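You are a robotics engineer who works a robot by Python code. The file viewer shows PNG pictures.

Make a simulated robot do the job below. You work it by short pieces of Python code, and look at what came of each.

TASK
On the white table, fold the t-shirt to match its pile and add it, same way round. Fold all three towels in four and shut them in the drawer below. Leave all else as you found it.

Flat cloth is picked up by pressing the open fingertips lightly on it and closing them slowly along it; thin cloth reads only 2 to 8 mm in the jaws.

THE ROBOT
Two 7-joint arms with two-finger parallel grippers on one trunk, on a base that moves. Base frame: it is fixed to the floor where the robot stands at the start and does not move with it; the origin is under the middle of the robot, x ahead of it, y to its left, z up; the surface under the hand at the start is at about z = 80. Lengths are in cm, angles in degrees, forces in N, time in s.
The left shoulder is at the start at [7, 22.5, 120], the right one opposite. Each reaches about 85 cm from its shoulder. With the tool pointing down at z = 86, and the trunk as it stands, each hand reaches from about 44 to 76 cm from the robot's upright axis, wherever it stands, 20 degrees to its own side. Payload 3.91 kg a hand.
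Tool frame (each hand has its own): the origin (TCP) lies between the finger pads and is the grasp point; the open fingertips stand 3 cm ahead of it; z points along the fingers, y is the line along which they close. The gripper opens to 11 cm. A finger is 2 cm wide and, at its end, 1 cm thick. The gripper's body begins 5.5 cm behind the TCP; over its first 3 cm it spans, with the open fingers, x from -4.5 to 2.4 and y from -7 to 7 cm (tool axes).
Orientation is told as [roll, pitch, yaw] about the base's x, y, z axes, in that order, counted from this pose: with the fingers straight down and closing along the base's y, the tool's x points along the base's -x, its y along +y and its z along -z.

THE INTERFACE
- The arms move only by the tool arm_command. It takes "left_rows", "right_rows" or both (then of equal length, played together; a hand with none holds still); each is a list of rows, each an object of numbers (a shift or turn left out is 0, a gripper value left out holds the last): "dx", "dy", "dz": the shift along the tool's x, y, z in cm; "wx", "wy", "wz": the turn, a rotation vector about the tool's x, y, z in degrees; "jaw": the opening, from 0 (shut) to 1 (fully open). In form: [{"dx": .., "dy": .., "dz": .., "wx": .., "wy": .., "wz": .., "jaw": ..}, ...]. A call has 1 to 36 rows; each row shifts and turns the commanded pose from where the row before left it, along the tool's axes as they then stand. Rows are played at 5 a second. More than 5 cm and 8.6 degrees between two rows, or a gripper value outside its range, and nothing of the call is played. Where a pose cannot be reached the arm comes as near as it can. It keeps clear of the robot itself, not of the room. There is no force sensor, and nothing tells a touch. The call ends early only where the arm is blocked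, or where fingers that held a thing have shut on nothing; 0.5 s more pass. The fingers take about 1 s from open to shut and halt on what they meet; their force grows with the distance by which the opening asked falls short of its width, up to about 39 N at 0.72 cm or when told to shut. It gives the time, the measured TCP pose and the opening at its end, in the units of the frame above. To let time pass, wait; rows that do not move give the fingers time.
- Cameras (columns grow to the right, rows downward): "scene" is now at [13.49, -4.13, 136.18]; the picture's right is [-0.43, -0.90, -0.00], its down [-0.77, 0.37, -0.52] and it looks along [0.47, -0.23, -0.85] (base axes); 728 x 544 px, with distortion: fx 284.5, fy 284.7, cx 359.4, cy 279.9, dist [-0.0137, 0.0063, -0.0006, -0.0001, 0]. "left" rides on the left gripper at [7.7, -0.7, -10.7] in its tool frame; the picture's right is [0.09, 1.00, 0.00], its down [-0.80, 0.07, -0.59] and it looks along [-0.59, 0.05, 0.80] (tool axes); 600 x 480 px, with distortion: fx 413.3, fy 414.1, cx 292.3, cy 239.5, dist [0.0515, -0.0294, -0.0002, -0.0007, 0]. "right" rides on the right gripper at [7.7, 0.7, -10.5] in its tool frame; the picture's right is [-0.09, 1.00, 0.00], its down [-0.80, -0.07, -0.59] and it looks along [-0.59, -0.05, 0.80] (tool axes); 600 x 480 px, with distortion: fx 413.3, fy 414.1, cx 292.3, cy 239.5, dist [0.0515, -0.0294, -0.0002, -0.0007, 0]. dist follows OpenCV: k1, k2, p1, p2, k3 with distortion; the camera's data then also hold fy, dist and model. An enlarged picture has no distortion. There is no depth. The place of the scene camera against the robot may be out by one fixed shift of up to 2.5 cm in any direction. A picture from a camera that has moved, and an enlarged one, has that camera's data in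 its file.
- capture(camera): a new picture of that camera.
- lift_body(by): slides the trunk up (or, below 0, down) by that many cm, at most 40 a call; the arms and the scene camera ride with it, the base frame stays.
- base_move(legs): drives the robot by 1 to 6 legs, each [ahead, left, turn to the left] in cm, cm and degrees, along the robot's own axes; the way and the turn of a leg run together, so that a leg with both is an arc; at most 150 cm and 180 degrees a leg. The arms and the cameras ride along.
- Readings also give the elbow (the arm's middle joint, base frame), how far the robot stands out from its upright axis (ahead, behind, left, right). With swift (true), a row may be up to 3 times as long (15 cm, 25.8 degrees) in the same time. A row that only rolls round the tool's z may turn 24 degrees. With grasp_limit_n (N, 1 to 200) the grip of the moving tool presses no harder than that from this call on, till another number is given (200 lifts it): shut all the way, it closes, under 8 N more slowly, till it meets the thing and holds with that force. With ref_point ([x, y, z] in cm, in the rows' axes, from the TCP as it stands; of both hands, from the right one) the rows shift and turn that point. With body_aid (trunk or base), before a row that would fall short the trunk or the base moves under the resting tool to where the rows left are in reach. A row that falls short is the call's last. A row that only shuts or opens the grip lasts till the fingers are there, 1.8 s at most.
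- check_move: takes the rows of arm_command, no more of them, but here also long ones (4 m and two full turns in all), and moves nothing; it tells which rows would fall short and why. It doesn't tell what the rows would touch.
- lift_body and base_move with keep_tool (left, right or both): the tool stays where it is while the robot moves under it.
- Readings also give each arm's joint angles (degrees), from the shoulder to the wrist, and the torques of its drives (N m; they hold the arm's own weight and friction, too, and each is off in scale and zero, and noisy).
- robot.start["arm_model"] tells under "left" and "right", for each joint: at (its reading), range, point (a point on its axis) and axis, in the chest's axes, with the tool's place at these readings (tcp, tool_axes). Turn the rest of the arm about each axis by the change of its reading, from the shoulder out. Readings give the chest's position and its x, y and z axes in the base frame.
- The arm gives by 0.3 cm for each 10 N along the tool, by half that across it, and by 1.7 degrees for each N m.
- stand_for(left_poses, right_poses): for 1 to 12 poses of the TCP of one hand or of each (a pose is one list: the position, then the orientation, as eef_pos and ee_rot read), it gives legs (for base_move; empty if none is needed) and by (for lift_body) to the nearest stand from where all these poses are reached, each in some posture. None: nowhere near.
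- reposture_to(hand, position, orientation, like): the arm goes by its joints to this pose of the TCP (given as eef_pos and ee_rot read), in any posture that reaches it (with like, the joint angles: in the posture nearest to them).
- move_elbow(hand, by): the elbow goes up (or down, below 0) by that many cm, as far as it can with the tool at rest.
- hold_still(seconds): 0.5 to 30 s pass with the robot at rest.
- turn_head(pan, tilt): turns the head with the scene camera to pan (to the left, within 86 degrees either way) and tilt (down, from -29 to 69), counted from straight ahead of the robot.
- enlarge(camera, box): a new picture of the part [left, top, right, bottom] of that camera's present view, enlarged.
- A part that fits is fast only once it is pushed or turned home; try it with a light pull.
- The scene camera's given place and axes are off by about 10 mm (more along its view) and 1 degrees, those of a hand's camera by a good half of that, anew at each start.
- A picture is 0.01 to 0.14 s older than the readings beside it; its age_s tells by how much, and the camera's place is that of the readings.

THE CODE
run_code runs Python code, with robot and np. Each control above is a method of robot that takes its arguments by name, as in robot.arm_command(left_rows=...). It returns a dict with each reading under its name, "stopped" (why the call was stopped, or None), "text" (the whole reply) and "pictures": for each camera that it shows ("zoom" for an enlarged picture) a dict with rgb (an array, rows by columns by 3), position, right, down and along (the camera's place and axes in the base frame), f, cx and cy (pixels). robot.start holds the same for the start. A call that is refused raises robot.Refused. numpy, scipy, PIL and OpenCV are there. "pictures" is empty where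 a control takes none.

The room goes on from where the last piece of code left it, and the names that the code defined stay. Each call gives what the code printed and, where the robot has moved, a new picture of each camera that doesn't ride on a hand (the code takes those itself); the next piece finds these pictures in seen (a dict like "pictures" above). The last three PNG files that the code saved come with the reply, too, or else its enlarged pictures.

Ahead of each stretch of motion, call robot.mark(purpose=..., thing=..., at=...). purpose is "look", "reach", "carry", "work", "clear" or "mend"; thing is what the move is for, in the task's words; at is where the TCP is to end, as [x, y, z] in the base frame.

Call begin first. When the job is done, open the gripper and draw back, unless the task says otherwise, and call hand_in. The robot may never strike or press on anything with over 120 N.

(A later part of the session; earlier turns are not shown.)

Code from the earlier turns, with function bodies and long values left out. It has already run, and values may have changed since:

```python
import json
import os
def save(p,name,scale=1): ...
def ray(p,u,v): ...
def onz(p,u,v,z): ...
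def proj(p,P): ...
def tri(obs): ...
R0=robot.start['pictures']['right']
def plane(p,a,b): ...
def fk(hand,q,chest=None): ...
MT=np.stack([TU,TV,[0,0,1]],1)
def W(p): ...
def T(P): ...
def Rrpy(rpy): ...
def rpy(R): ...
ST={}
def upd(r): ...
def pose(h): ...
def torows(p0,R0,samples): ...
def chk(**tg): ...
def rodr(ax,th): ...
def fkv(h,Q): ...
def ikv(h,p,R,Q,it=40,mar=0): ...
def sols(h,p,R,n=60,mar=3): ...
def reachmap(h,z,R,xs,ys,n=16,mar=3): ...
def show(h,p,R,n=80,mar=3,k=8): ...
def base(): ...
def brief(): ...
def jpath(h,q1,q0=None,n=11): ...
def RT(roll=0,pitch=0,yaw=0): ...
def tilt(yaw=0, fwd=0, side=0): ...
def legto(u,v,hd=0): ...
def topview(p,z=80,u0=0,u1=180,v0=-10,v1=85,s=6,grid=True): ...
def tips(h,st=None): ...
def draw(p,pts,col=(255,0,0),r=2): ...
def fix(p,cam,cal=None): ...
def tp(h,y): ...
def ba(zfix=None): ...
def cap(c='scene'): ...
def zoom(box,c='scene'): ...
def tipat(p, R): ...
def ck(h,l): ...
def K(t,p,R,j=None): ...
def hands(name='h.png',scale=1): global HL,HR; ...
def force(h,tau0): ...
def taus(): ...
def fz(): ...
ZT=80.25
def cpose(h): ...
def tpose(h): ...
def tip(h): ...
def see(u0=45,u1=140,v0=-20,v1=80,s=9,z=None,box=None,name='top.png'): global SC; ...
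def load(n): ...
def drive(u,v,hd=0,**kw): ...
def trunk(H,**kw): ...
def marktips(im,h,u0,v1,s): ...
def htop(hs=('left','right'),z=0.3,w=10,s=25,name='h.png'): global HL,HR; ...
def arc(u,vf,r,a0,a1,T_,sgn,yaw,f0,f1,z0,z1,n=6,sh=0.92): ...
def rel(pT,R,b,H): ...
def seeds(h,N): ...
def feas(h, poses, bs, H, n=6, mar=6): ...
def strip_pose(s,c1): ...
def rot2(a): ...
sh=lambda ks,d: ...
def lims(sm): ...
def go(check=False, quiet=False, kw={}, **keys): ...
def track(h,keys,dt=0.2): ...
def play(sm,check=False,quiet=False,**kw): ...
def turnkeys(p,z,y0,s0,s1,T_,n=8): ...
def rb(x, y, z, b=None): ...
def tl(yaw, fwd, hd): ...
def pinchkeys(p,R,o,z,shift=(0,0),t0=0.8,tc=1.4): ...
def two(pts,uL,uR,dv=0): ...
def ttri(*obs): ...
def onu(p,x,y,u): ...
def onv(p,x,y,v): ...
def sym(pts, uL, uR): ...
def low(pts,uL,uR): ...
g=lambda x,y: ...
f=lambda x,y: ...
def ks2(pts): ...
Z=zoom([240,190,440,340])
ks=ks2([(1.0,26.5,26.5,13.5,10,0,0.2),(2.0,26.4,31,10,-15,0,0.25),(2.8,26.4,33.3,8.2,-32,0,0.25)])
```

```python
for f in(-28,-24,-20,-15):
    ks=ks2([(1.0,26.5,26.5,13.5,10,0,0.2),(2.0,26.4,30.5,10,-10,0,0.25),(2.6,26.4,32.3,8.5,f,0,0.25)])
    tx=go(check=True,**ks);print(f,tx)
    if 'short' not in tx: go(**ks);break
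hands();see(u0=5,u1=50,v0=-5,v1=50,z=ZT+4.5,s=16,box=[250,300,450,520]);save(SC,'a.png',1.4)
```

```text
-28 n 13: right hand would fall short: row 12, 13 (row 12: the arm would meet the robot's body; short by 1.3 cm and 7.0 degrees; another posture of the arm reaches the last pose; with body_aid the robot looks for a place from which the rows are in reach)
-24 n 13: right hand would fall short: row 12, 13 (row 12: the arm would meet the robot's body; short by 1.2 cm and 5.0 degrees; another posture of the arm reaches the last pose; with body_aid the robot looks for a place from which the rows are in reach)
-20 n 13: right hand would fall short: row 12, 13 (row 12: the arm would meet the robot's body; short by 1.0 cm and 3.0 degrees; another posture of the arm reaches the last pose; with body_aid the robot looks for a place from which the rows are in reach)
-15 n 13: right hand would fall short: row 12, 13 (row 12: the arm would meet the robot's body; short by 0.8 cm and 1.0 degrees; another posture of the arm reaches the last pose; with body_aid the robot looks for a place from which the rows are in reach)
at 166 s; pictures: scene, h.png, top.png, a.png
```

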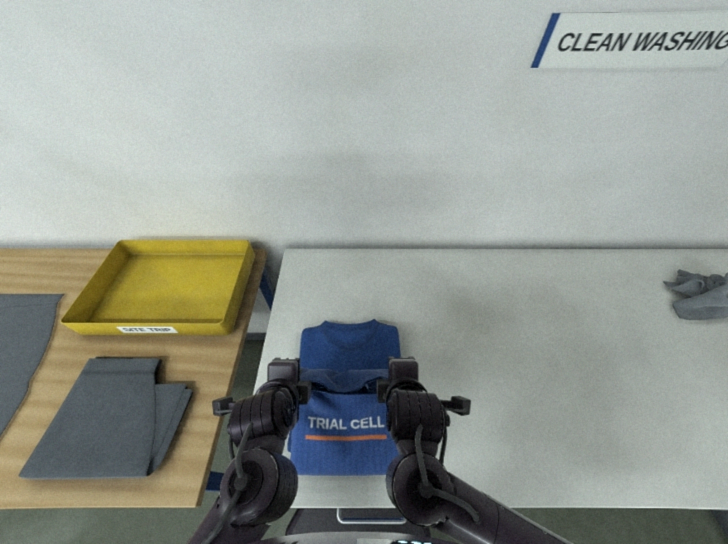

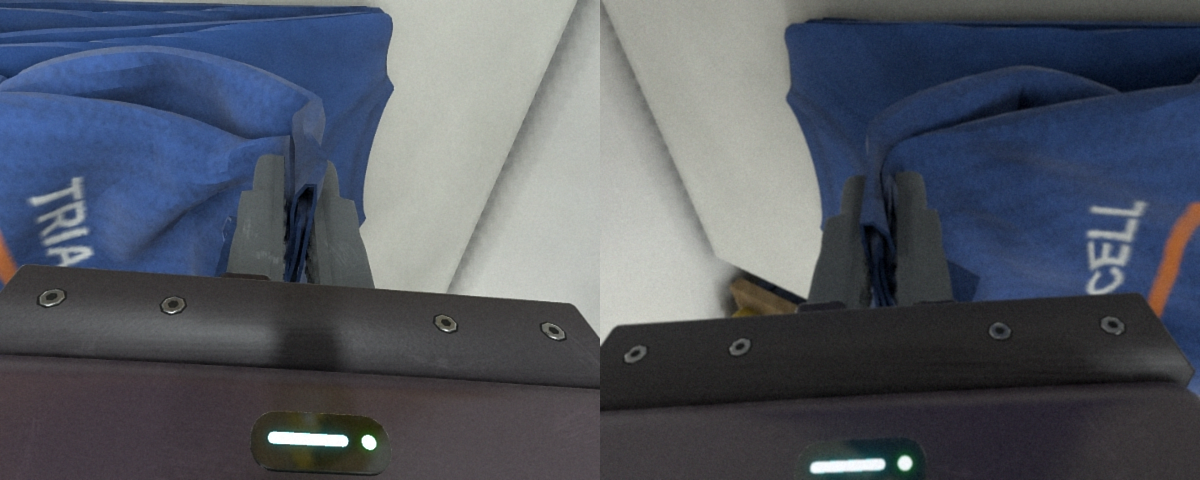

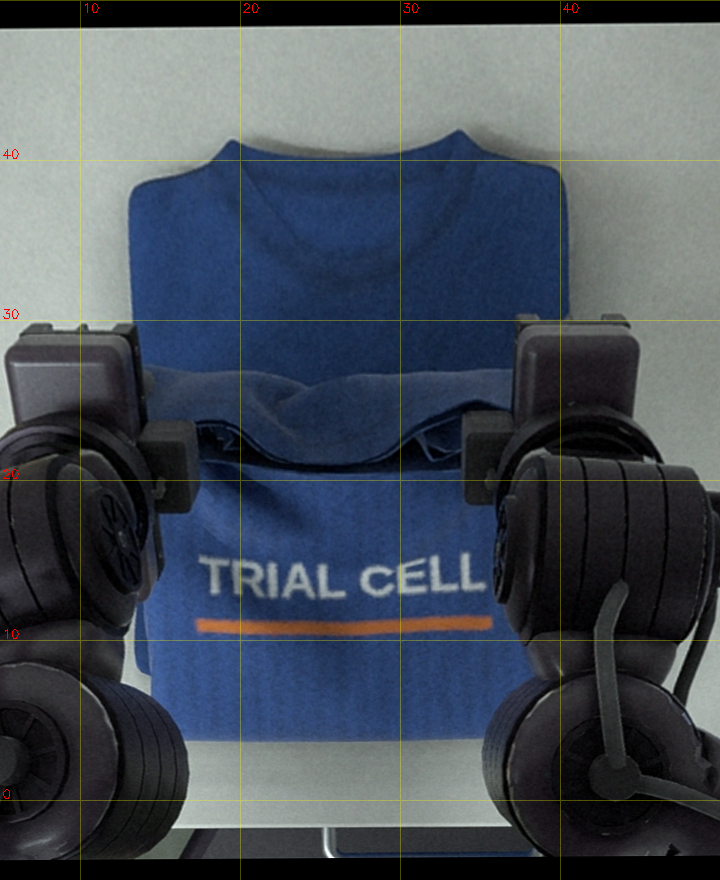

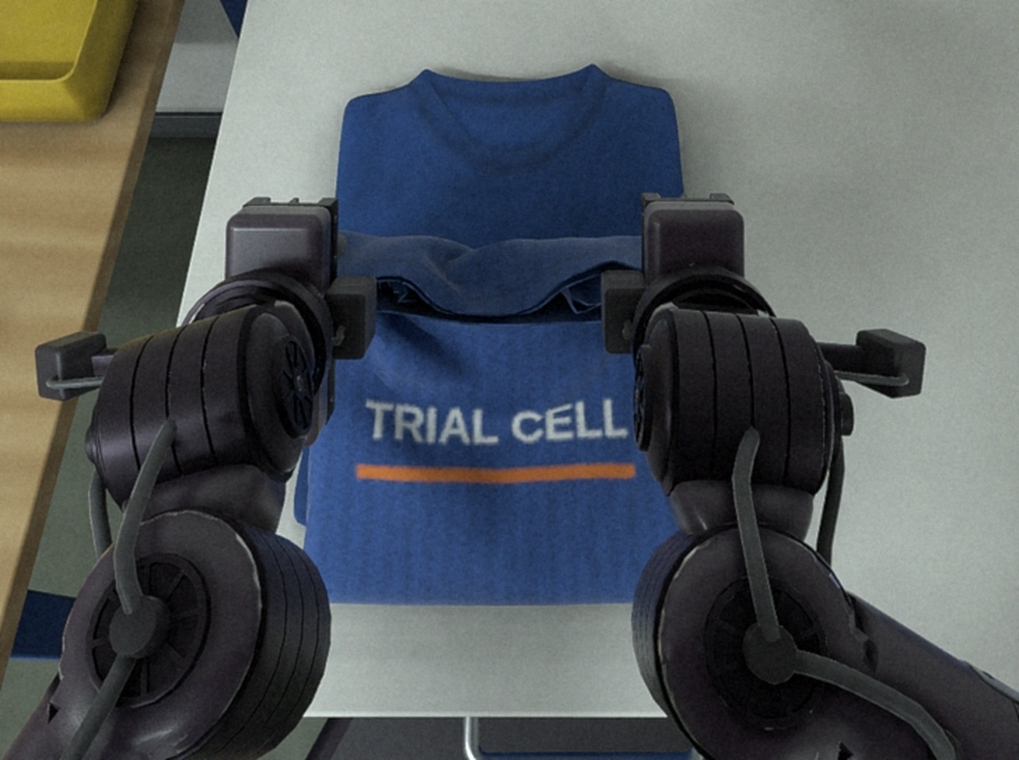

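```python
go(**ks2([(1.0,26.5,26.5,13.5,20,0,0.2),(1.8,26.4,30.5,10.5,8,0,0.25)]))
for f in(-32,-24,-15):
    ks=ks2([(1.4,26.4,32.8,8.3,f,0,0.25)])
    print(f,go(check=True,**ks))
```

```text
t 168.6 base uv [ 29.49 -15.5 ] hd 0.4 chest z 141.99 stopped None
  left T [15.94 29.98 93.56] rpyT [  8.1   0.  -89.9] open 0.75 q [   1    0  -23   93   42  -85 -110]
  right T [36.65 30.45 93.65] rpyT [-8.  0. 90.] open 0.85 q [  4  -1 -30  90  38 -86 -97]
-32 n 7: right hand would fall short: row 4, 5, 6, 7 (row 4: the arm would meet the robot's body; short by 0.3 cm and 2.0 degrees; another posture of the arm reaches the last pose; with body_aid the robot looks for a place from which the rows are in reach)
-24 n 7: every row is in reach
-15 n 7: every row is in reach
at 169 s; pictures: scene
```

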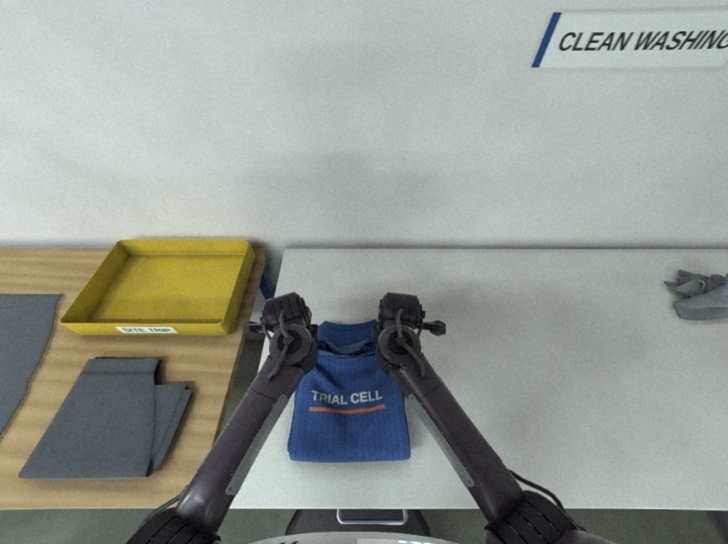

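```python
hands();see(u0=5,u1=50,v0=-5,v1=50,z=ZT+4.5,s=16,box=[250,300,450,520])
```

```text
at 169 s; pictures: h.png, top.png
```

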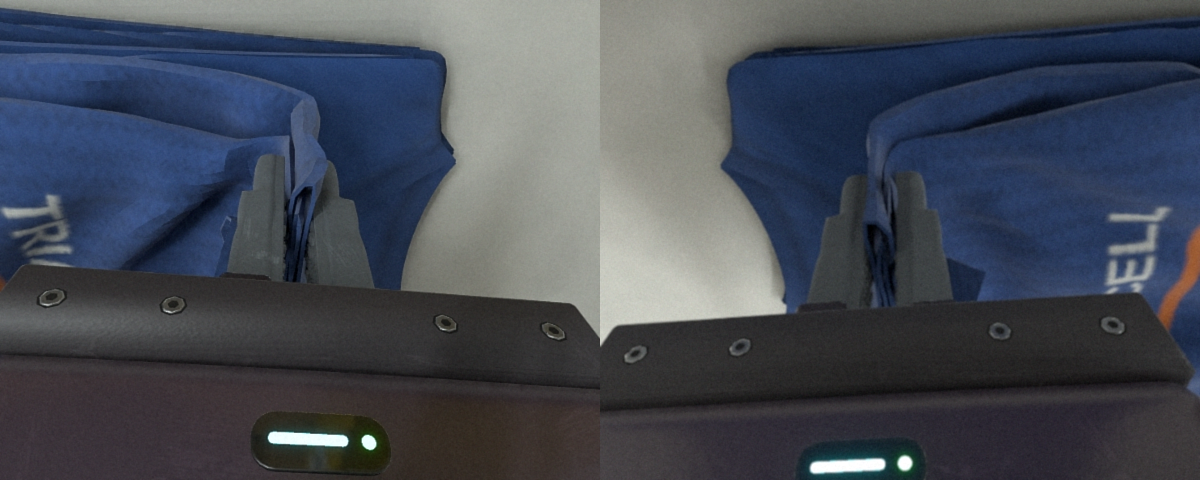

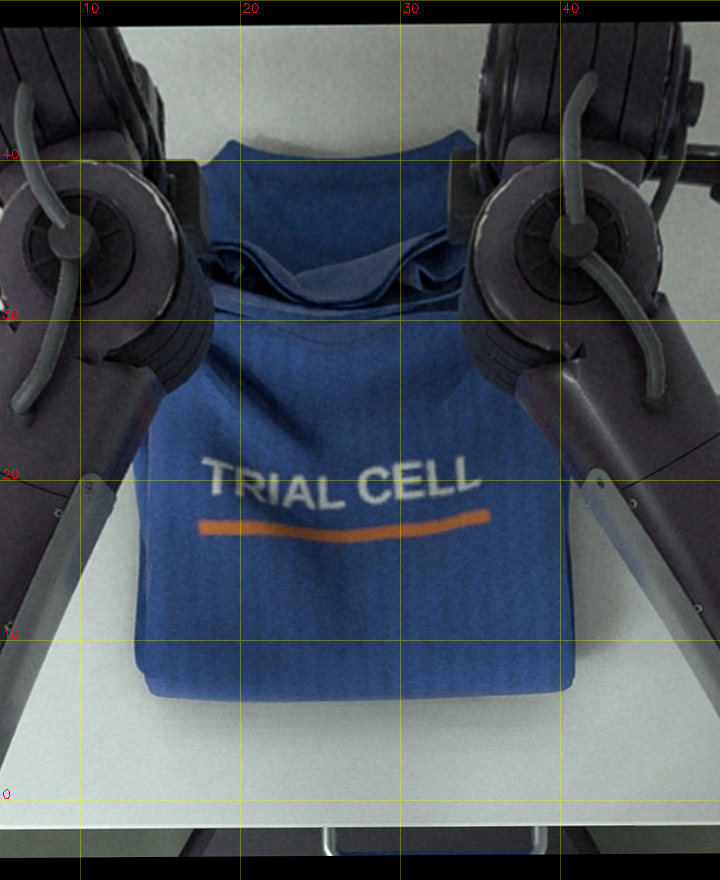

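```python
go(**ks2([(1.4,26.4,33.2,7.8,-24,0,0.25)]))
robot.mark(purpose='clear',thing='folded t-shirt',at=list(W([14,44,97])))
ks=ks2([(0.8,26.4,33.6,7.8,-22,3,0.25),(1.0,26.4,33.8,7.8,-21,3,0.25),(2.2,26.4,40,7.8,-2,3,0.25)])
ks['left']+=[K(3.2,[9,45,13],tilt(-90,15),4)];ks['right']+=[K(3.2,[48,45,13],tilt(90,15),4)]
go(**ks)
hands();see(u0=5,u1=50,v0=-5,v1=50,z=ZT+5,s=16,box=[250,300,450,520]);save(SC,'a.png',1.4)
```

```text
t 173.0 base uv [ 29.49 -15.5 ] hd 0.4 chest z 142.0 stopped None
  left T [15.95 34.16 90.84] rpyT [-24.    0.2 -90. ] open 0.75 q [  30   -7  -14   48   31 -104 -106]
  right T [36.84 34.68 90.74] rpyT [23.8 -0.1 90. ] open 0.82 q [ 40  -9   1  31 -51 -96 -32]
t 176.9 base uv [ 29.49 -15.5 ] hd 0.5 chest z 142.04 stopped None
  left T [ 8.99 44.23 96.14] rpyT [ 15.   -0.4 -90.2] open 3.95 q [  20   -7   -2   74   28  -77 -115]
  right T [48.03 44.21 96.17] rpyT [-14.5  -0.1  90.1] open 4.05 q [ 27  13 -14  68 -52 -71 -28]
at 177 s; pictures: scene, h.png, top.png, a.png
```

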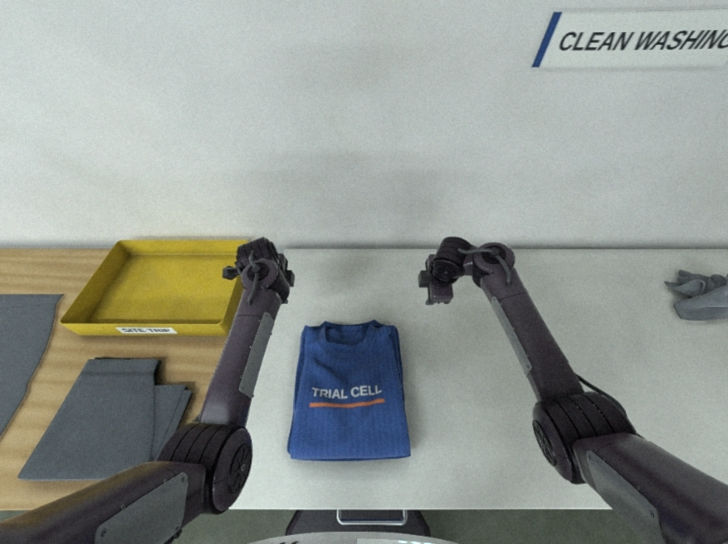

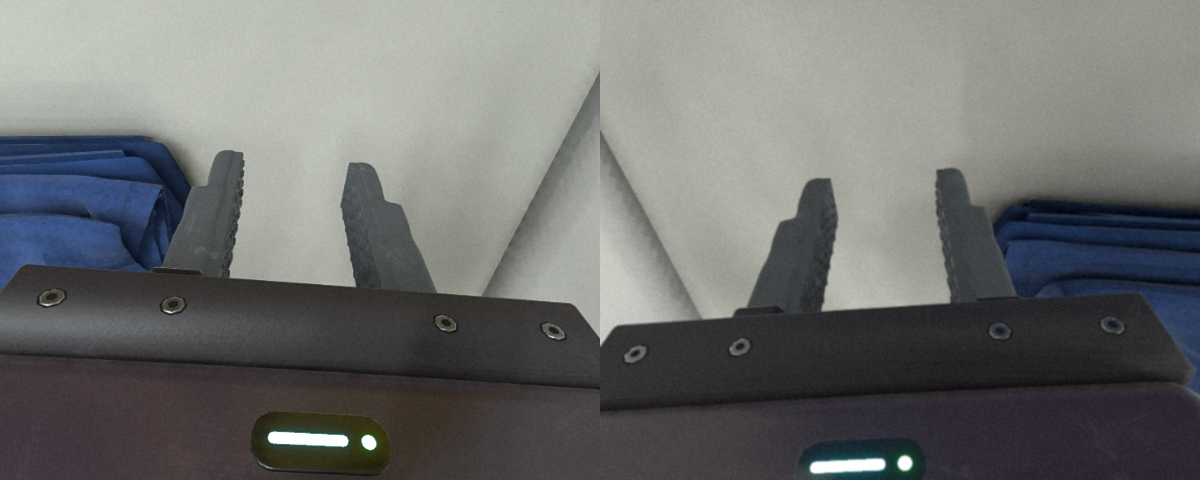

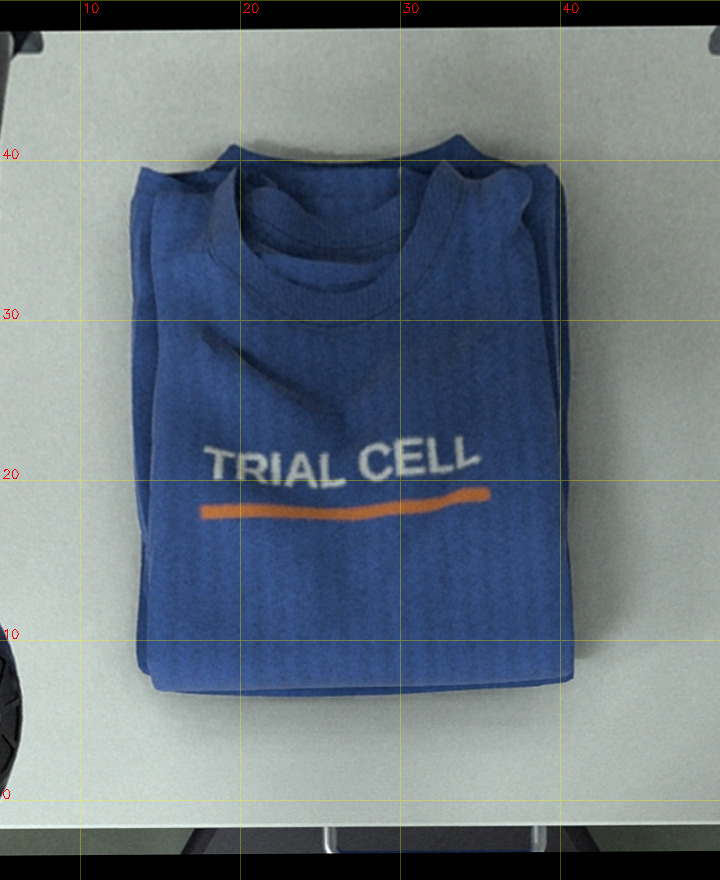

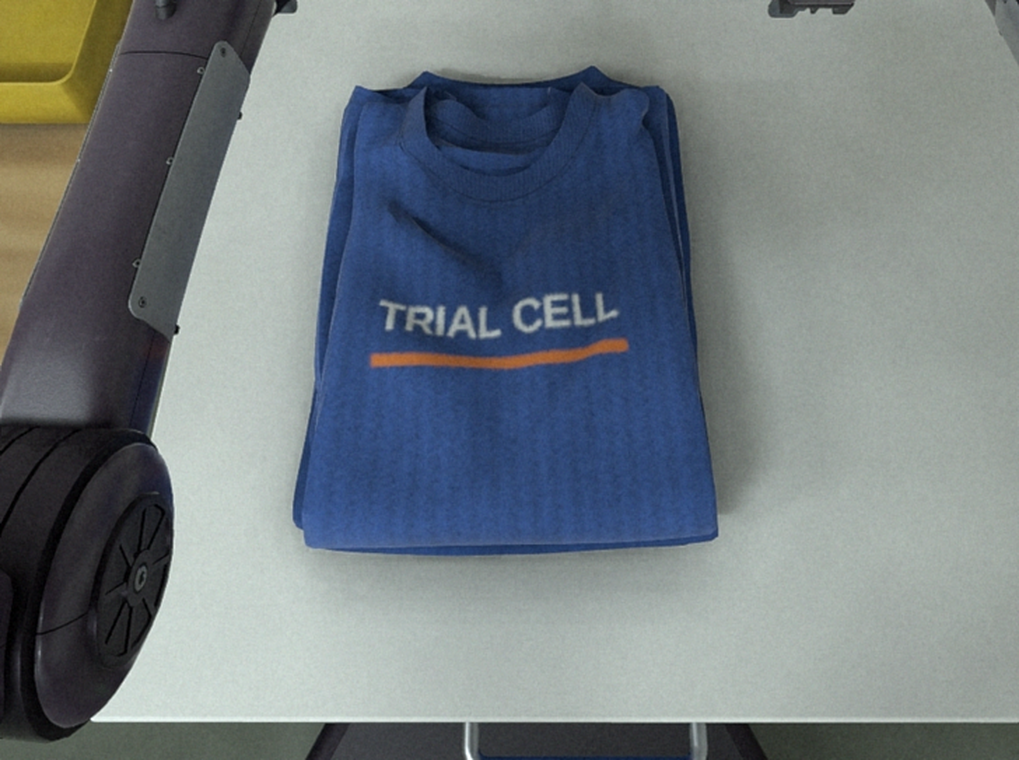

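```python
SHIRT1=SC
Z7=fix(load('007_zoom'),'scene');Z2z=fix(load('002_zoom'),'scene');fR0=fix(R0,'right')
zs=[f for f in sorted(os.listdir('pics')) if f.endswith('zoom.json')]
for f_ in zs[-8:]: print(f_,T(json.load(open('pics/'+f_))['position']))
Zd=[fix(load(f_[:-5]),'scene') for f_ in zs if abs(T(json.load(open('pics/'+f_))['position'])[1]+37)<3 and T(json.load(open('pics/'+f_))['position'])[0]<40][0]
f=lambda x,y:(x/1.4,y/1.4)
print('bar L',ttri((Z7,343,493),(Zd,*f(436,721)),(fR0,564,208),(Z2z,313,477)))
print('bar R',ttri((Z7,508,412),(Zd,*f(592,720)),(fR0,434,135),(Z2z,439,493)))
print('foot L',ttri((Z7,338,458),(Zd,*f(434,684)),(fR0,541,237),(Z2z,315,452)))
print('foot R',ttri((Z7,503,379),(Zd,*f(592,684)),(fR0,402,164),(Z2z,441,467)))
print('front low R',ttri((Z7,637,338),(Zd,*f(730,699)),(fR0,245,67),(Z2z,553,500)))
print('front low L',onv(Zd,*f(297,701),0.0))
```

```text
191_zoom.json [ 66.42 -15.68  81.62]
192_zoom.json [102.62 -15.44  81.75]
199_zoom.json [ 84.41 -42.22 139.28]
208_zoom.json [ 31.75 -34.27 159.24]
215_zoom.json [ 31.71 -34.09 159.26]
228_zoom.json [ 29.22  -0.35 159.27]
238_zoom.json [ 29.18  -0.09 159.24]
245_zoom.json [ 29.24   0.15 159.27]
bar L (array([ 24.9,  -3.9, -12.4]), [array([2.9, 0.7]), array([-0.8, -1.8]), array([1.6, 0.6]), array([-0. ,  0.6])])
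bar R (array([ 40.5,  -4.1, -11.5]), [array([ 0.6, -0.7]), array([-0.2, -0.9]), array([ 0.8, -3.8]), array([-1.2, -1.1])])
foot L (array([ 24.6,  -0.5, -11.9]), [array([-0.2,  1.6]), array([-0.3, -0. ]), array([-0.3,  2. ]), array([1. , 0.6])])
foot R (array([ 40.7,  -0.4, -11.9]), [array([-0.3,  1.1]), array([-0.6, -0.2]), array([0.2, 1.5]), array([1.5, 0.6])])
front low R (array([ 55.6,   0. , -17.4]), [array([-0.3, -1.3]), array([-2.4, -0.2]), array([-0.3, -4.2]), array([ 1.3, -0.6])])
front low L [  9.5   0.  -18.5]
at 177 s; pictures: none, as the robot has not moved
```

```python
robot.mark(purpose='reach',thing='drawer handle',at=list(W([32.6,-4.5,68.3])))
drive(56,-67,0)
RH=tilt(-90,62)
go(left=[K(1.8,[32.6,-9,5],RH,4.5)],right=[K(1.8,rb(55,-36,22),tilt(60,30),4)])
trunk(128)
hands();Z=zoom([190,250,350,370]);save(Z,'a.png',1.2)
```

```text
t 180.1 base uv [ 55.58 -66.76] hd -0.8 chest z 142.04 stopped None
  left T [36.26 -7.33 96.25] rpyT [ 15.1  -0.3 -90.9] open 3.95 q [  20   -7   -1   73   28  -77 -115]
  right T [75.27 -7.88 96.25] rpyT [-14.9  -0.1  89.3] open 4.05 q [ 27  13 -15  68 -52 -70 -28]
t 183.4 base uv [ 55.41 -67.28] hd -0.3 chest z 142.03 stopped None
  left T [ 32.57 -11.62  86.51] rpyT [ 62.    0.1 -90. ] open 4.55 q [ -5  -5   9  71  -6  -4 -97]
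  right T [ 92.12 -13.58 104.82] rpyT [-26.5 -14.6  63.4] open 4.05 q [  9  15  23  96 -69 -67 -10]
t 185.7 base uv [ 55.41 -67.28] hd -0.3 chest z 128.02 stopped None
  left T [ 32.53 -11.69  72.58] rpyT [ 62.    0.1 -90. ] open 4.55 q [ -5  -5   9  72  -6  -4 -98]
  right T [ 92.18 -13.67  90.88] rpyT [-26.5 -14.6  63.5] open 4.05 q [  9  14  24  96 -69 -67 -12]
at 186 s; pictures: scene, h.png, a.png
```

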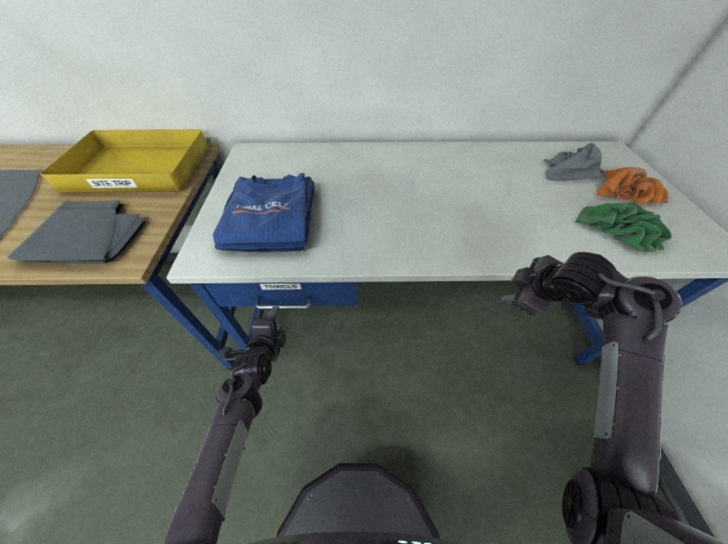

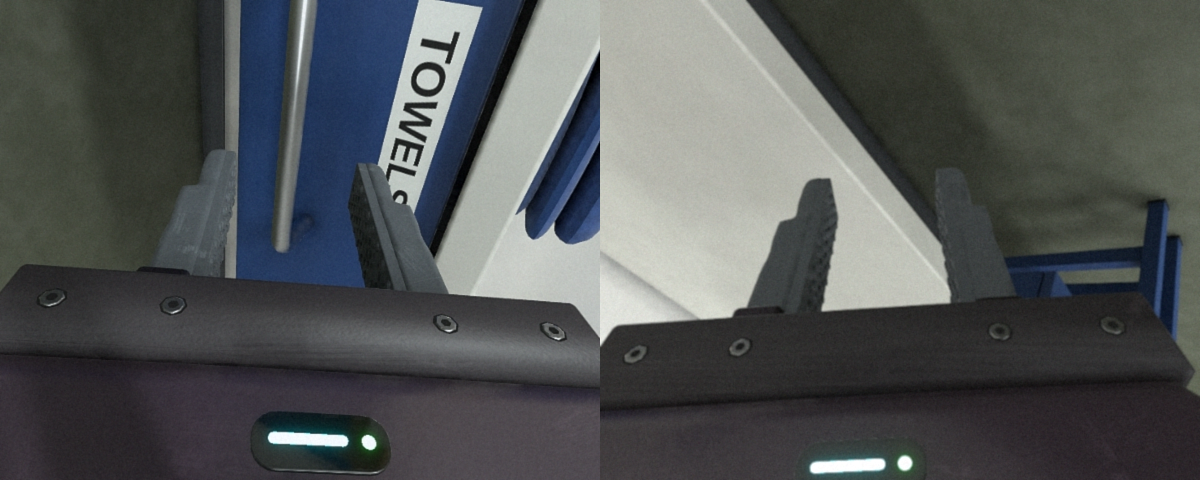

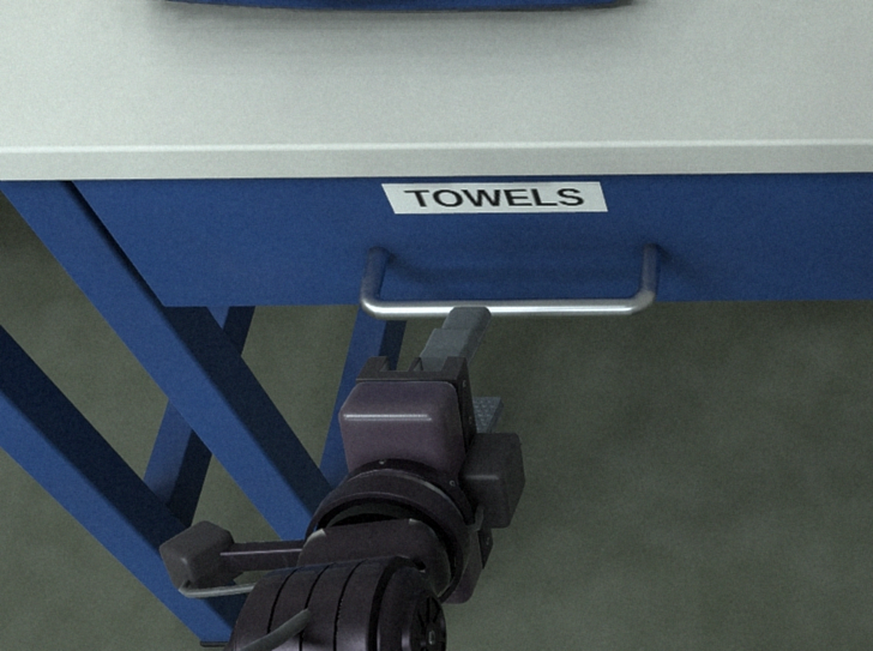

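```python
P,e=ttri((HL,283,243),(Z,640/1.2,303/1.2));print(P,e,ttri((HL,303,226),(Z,650/1.2,250/1.2)))
BAR=np.array([32.6,-4.1,-11.9])
if np.abs(P[1:]-BAR[1:]).max()<1.2: BAR[1:]=(BAR[1:]+P[1:])/2
ax=MT.T@RH[:,2]; g0=BAR+2.1*ax
print(g0,go(check=True,left=[K(1.2,g0,RH,3.6),K(4,g0+[0,-33,0],RH,0)]))
go(left=[K(1.2,g0,RH,3.6),K(2.0,g0,RH,0),K(2.4,g0,RH,0)])
t0=taus()
robot.mark(purpose='work',thing='drawer: pull open',at=list(W(tipat(g0+[0,-28,0],RH))))
if 0.5<ST['left_opening']<2:
    go(left=[K(2.2,g0+[0,-14,0],RH,0)])
    print(force('left',t0['left']))
hands()
```

```text
[ 40.2  -3.7 -11.9] [array([-0.8,  0.5]), array([-0.5, -0.8])] (array([ 40.6,  -0.3, -11.9]), [array([ 2.9, -2. ]), array([1.8, 2.7])])
[ 32.6   -2.05 -12.89] n 20: every row is in reach
t 189.2 base uv [ 55.41 -67.28] hd -0.3 chest z 128.02 stopped None
  left T [32.65 -4.59 68.78] rpyT [ 62.   -0.3 -90. ] open 1.18 q [ 15  -2   8  41  -4   6 -97]
  right T [ 92.17 -13.67  90.8 ] rpyT [-26.5 -14.6  63.5] open 4.05 q [  9  14  23  96 -69 -67 -12]
t 191.7 base uv [ 55.41 -67.28] hd -0.3 chest z 127.99 stopped None
  left T [ 32.76 -18.62  68.79] rpyT [ 61.7  -0.3 -90. ] open 1.18 q [-13  -5   8  72  -7   3 -96]
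  right T [ 92.16 -13.65  90.79] rpyT [-26.4 -14.6  63.5] open 4.05 q [  9  14  23  96 -69 -68 -12]
[  0.18  20.52 -12.18]
at 192 s; pictures: scene, h.png
```

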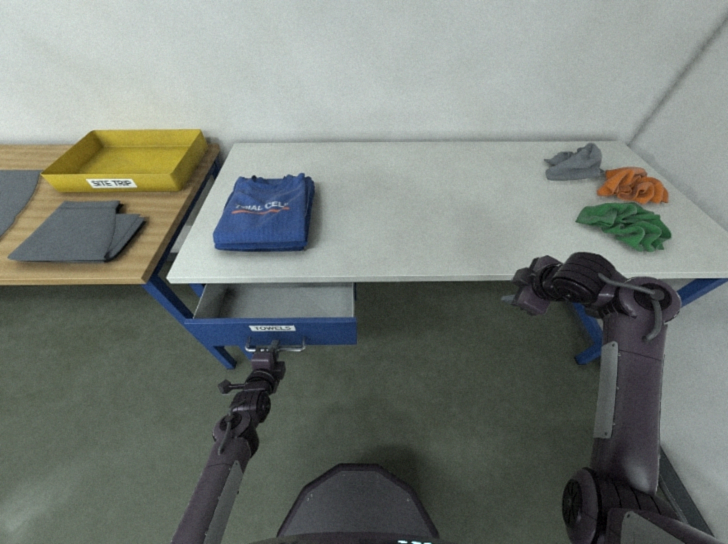

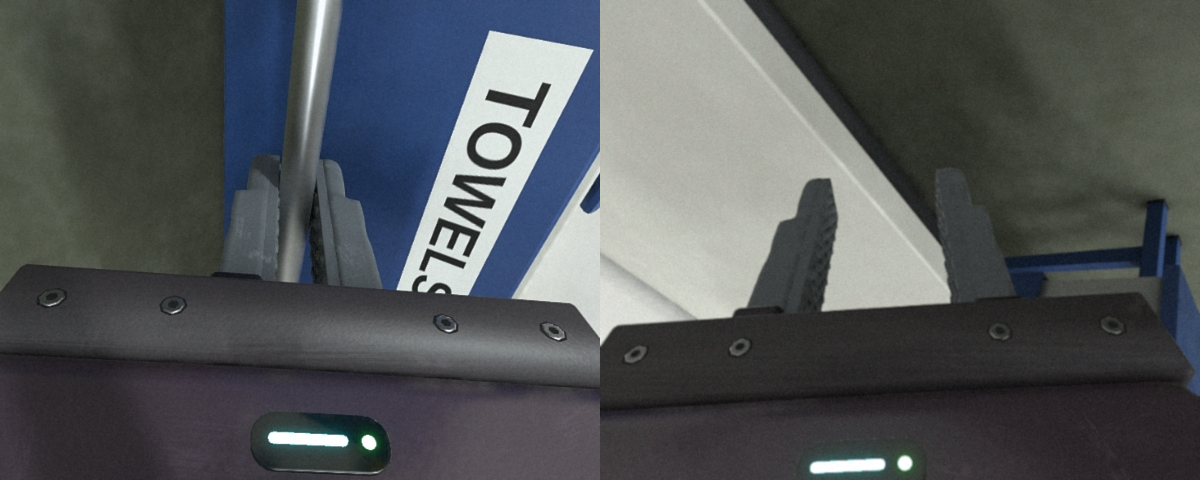

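```python
go(left=[K(2.4,g0+[0.1,-29,0],RH,0)])
print(tip('left')-g0,ST['left_joint torques'])
hands();Z=zoom([140,260,400,450]);save(Z,'a.png',1.4)
```

```text
t 194.4 base uv [ 55.41 -67.28] hd -0.3 chest z 128.01 stopped None
  left T [ 32.87 -33.62  68.79] rpyT [ 62.2  -0.2 -90. ] open 1.18 q [-36  -7   9  86 -10  13 -97]
  right T [ 92.21 -13.67  90.76] rpyT [-26.4 -14.6  63.4] open 4.05 q [  9  14  23  96 -68 -67 -12]
[  0.27 -28.92   0.03] [-3.99, 2.55, 4.87, 3.29, 1.74, 0.2, -0.13]
at 194 s; pictures: scene, h.png, a.png
```

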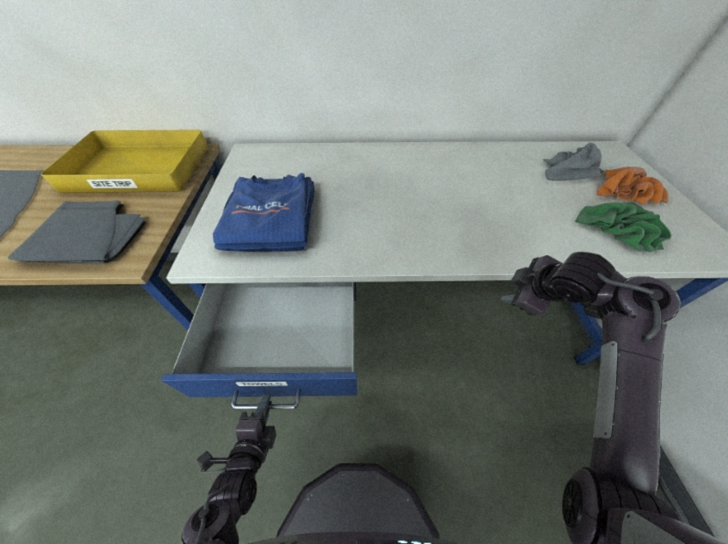

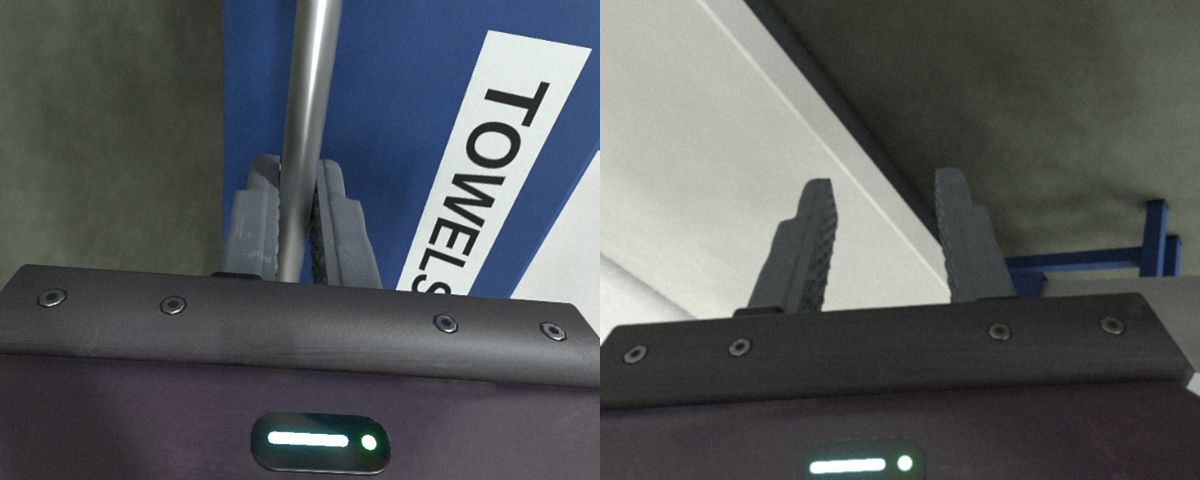

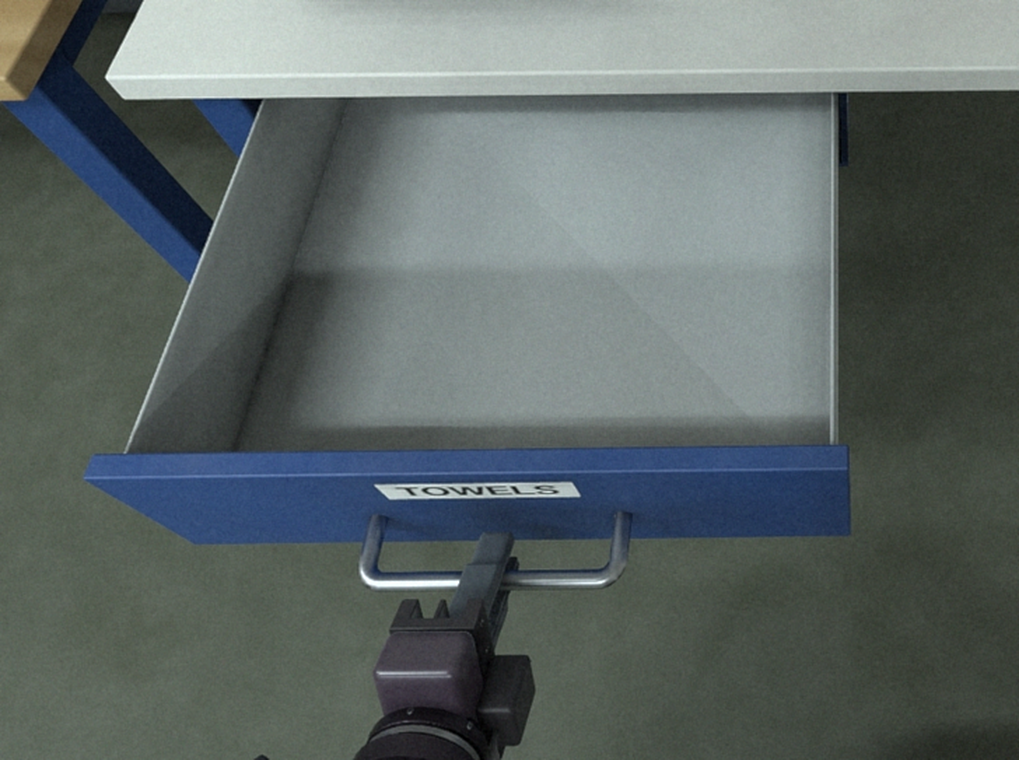

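```python
for d in(32,35):
    go(left=[K(1.0,g0+[0.3,-d,0],RH,0)],quiet=True)
    e=tip('left')-g0;print(e,ST['left_joint torques'])
    if e[1]>-d+0.35: break
DOPEN=-e[1]
a=tip('left')
robot.mark(purpose='clear',thing='drawer handle',at=list(W([32,-30,95])))
kl=[K(0.6,a,RH,4),K(1.4,a-4.5*ax,RH,4),K(2.4,a+[-1,-4,14],tilt(-85,45),4),K(3.6,[28,-20,10],tilt(-70,25),4)]
print(go(check=True,left=kl))
```

```text
[  0.3  -31.96   0.03] [-5.92, 1.72, 4.88, 3.22, 1.99, 0.17, -0.39]
[  0.31 -34.95   0.02] [-6.63, 2.05, 5.01, 3.42, 2.0, 0.31, -0.37]
n 20: every row is in reach
at 197 s; pictures: scene
```

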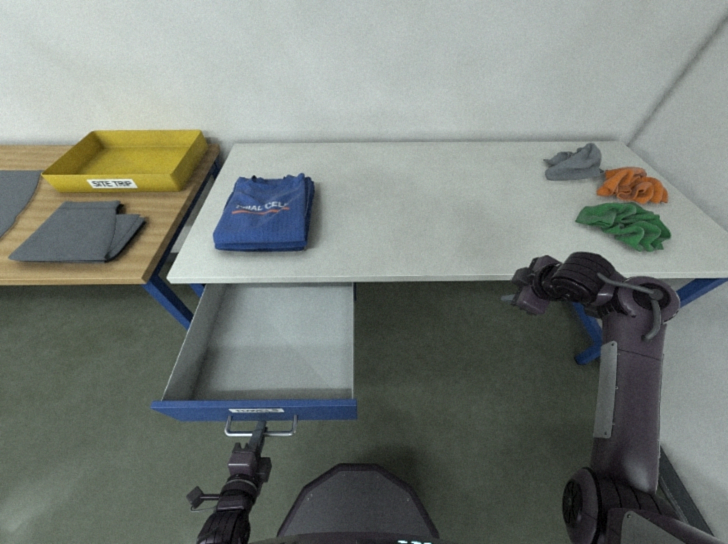

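```python
kl[-1]=K(3.6,rb(52,34,9),tilt(-60,28),4)
go(left=kl)
robot.mark(purpose='reach',thing='green towel',at=list(W([140,20,85])))
trunk(138)
drive(132,-32,0)
see(u0=115,u1=180,v0=-5,v1=75,z=ZT+1.5,s=14,box=[300,190,560,420]);save(SC,'a.png',1.5)
```

```text
t 203.6 base uv [ 55.41 -67.28] hd -0.3 chest z 127.96 stopped None
  left T [ 21.62 -16.58  91.74] rpyT [ 24.6 -12.5 -63.1] open 3.98 q [ 11  58 -15 106 -65 -40  36]
  right T [ 92.04 -13.67  90.86] rpyT [-26.5 -14.5  63.5] open 4.05 q [  9  14  24  96 -69 -68 -11]
t 205.3 base uv [ 55.41 -67.28] hd -0.3 chest z 138.09 stopped None
  left T [ 21.61 -16.49 101.72] rpyT [ 24.7 -12.4 -63.1] open 3.98 q [ 11  58 -16 106 -64 -40  36]
  right T [ 92.02 -13.64 100.83] rpyT [-26.5 -14.5  63.5] open 4.05 q [  9  14  23  96 -68 -67 -12]
t 210.0 base uv [131.63 -32.48] hd -0.3 chest z 138.09 stopped None
  left T [ 97.88  17.92 101.78] rpyT [ 24.7 -12.5 -63. ] open 3.98 q [ 10  58 -15 106 -64 -40  36]
  right T [168.32  20.92 100.95] rpyT [-26.6 -14.3  63.6] open 4.05 q [  9  14  23  96 -68 -67 -12]
at 210 s; pictures: scene, top.png, a.png
```

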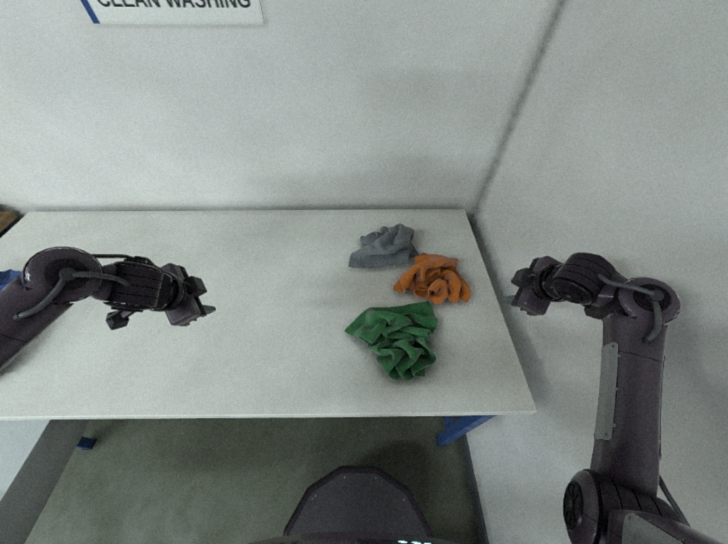

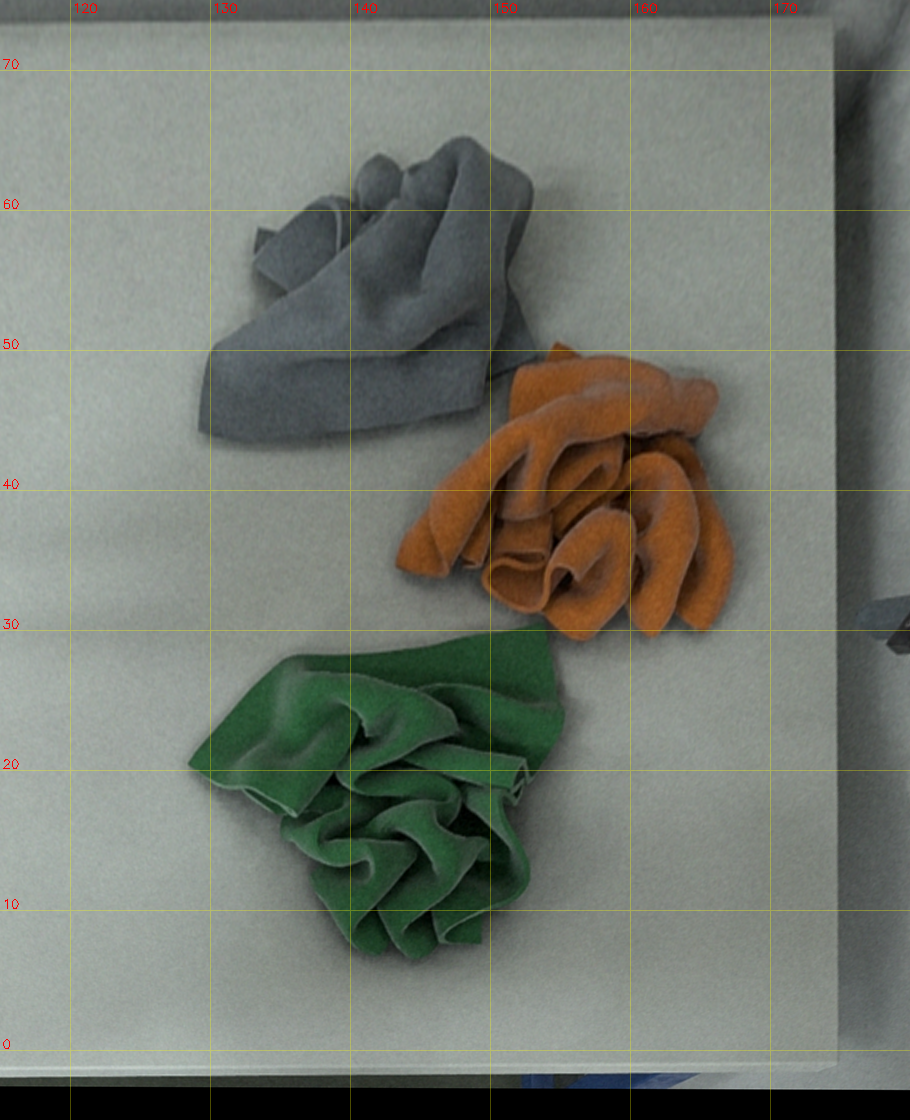

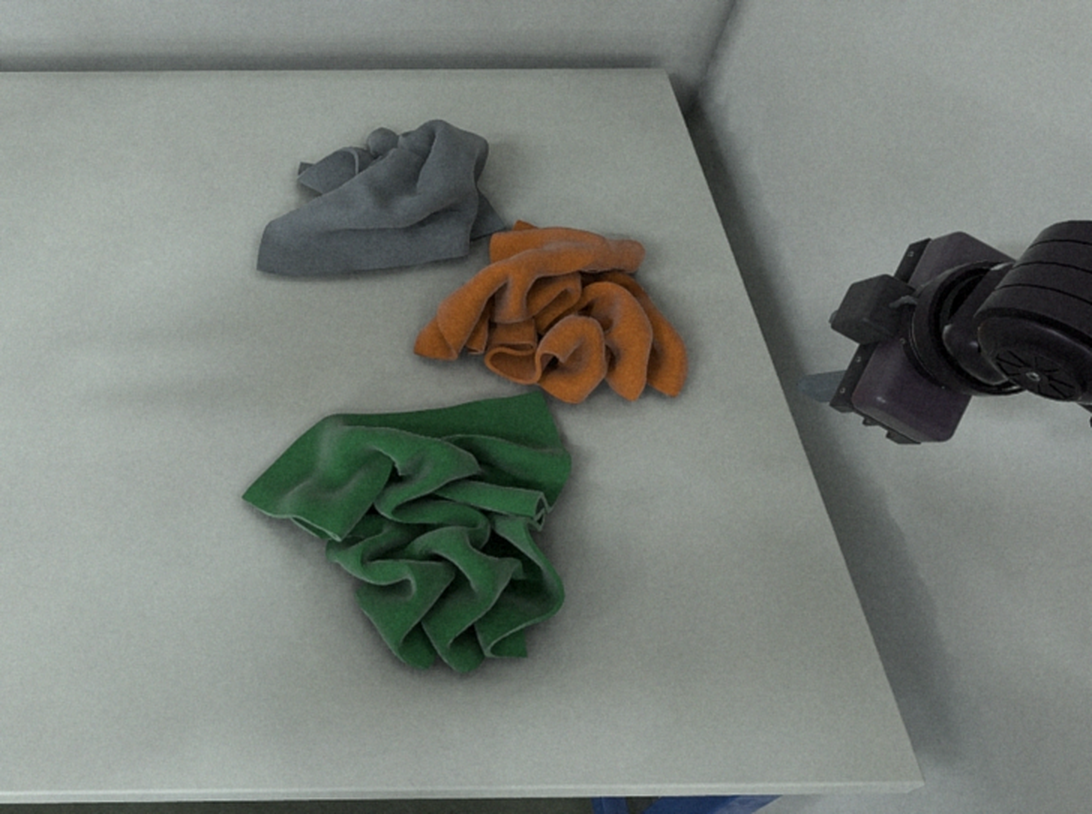

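```python
S=cap();print('wall',T(onz(S,466,440,0)),T(onz(S,478,530,0)),T(onz(S,470,215,ZT)),T(ST['right_elbow']))
G1=zoom([335,292,455,388]);O1=zoom([385,240,485,315]);Y1=zoom([338,210,428,278])
save(G1,'a.png',1.6);save(O1,'b.png',1.4);save(Y1,'c.png',1.4)
```

```text
wall [183.98   4.54   0.  ] [181.39 -28.02   0.  ] [176.88  72.02  80.25] [162.77 -19.6  109.9 ]
at 210 s; pictures: a.png, b.png, c.png
```

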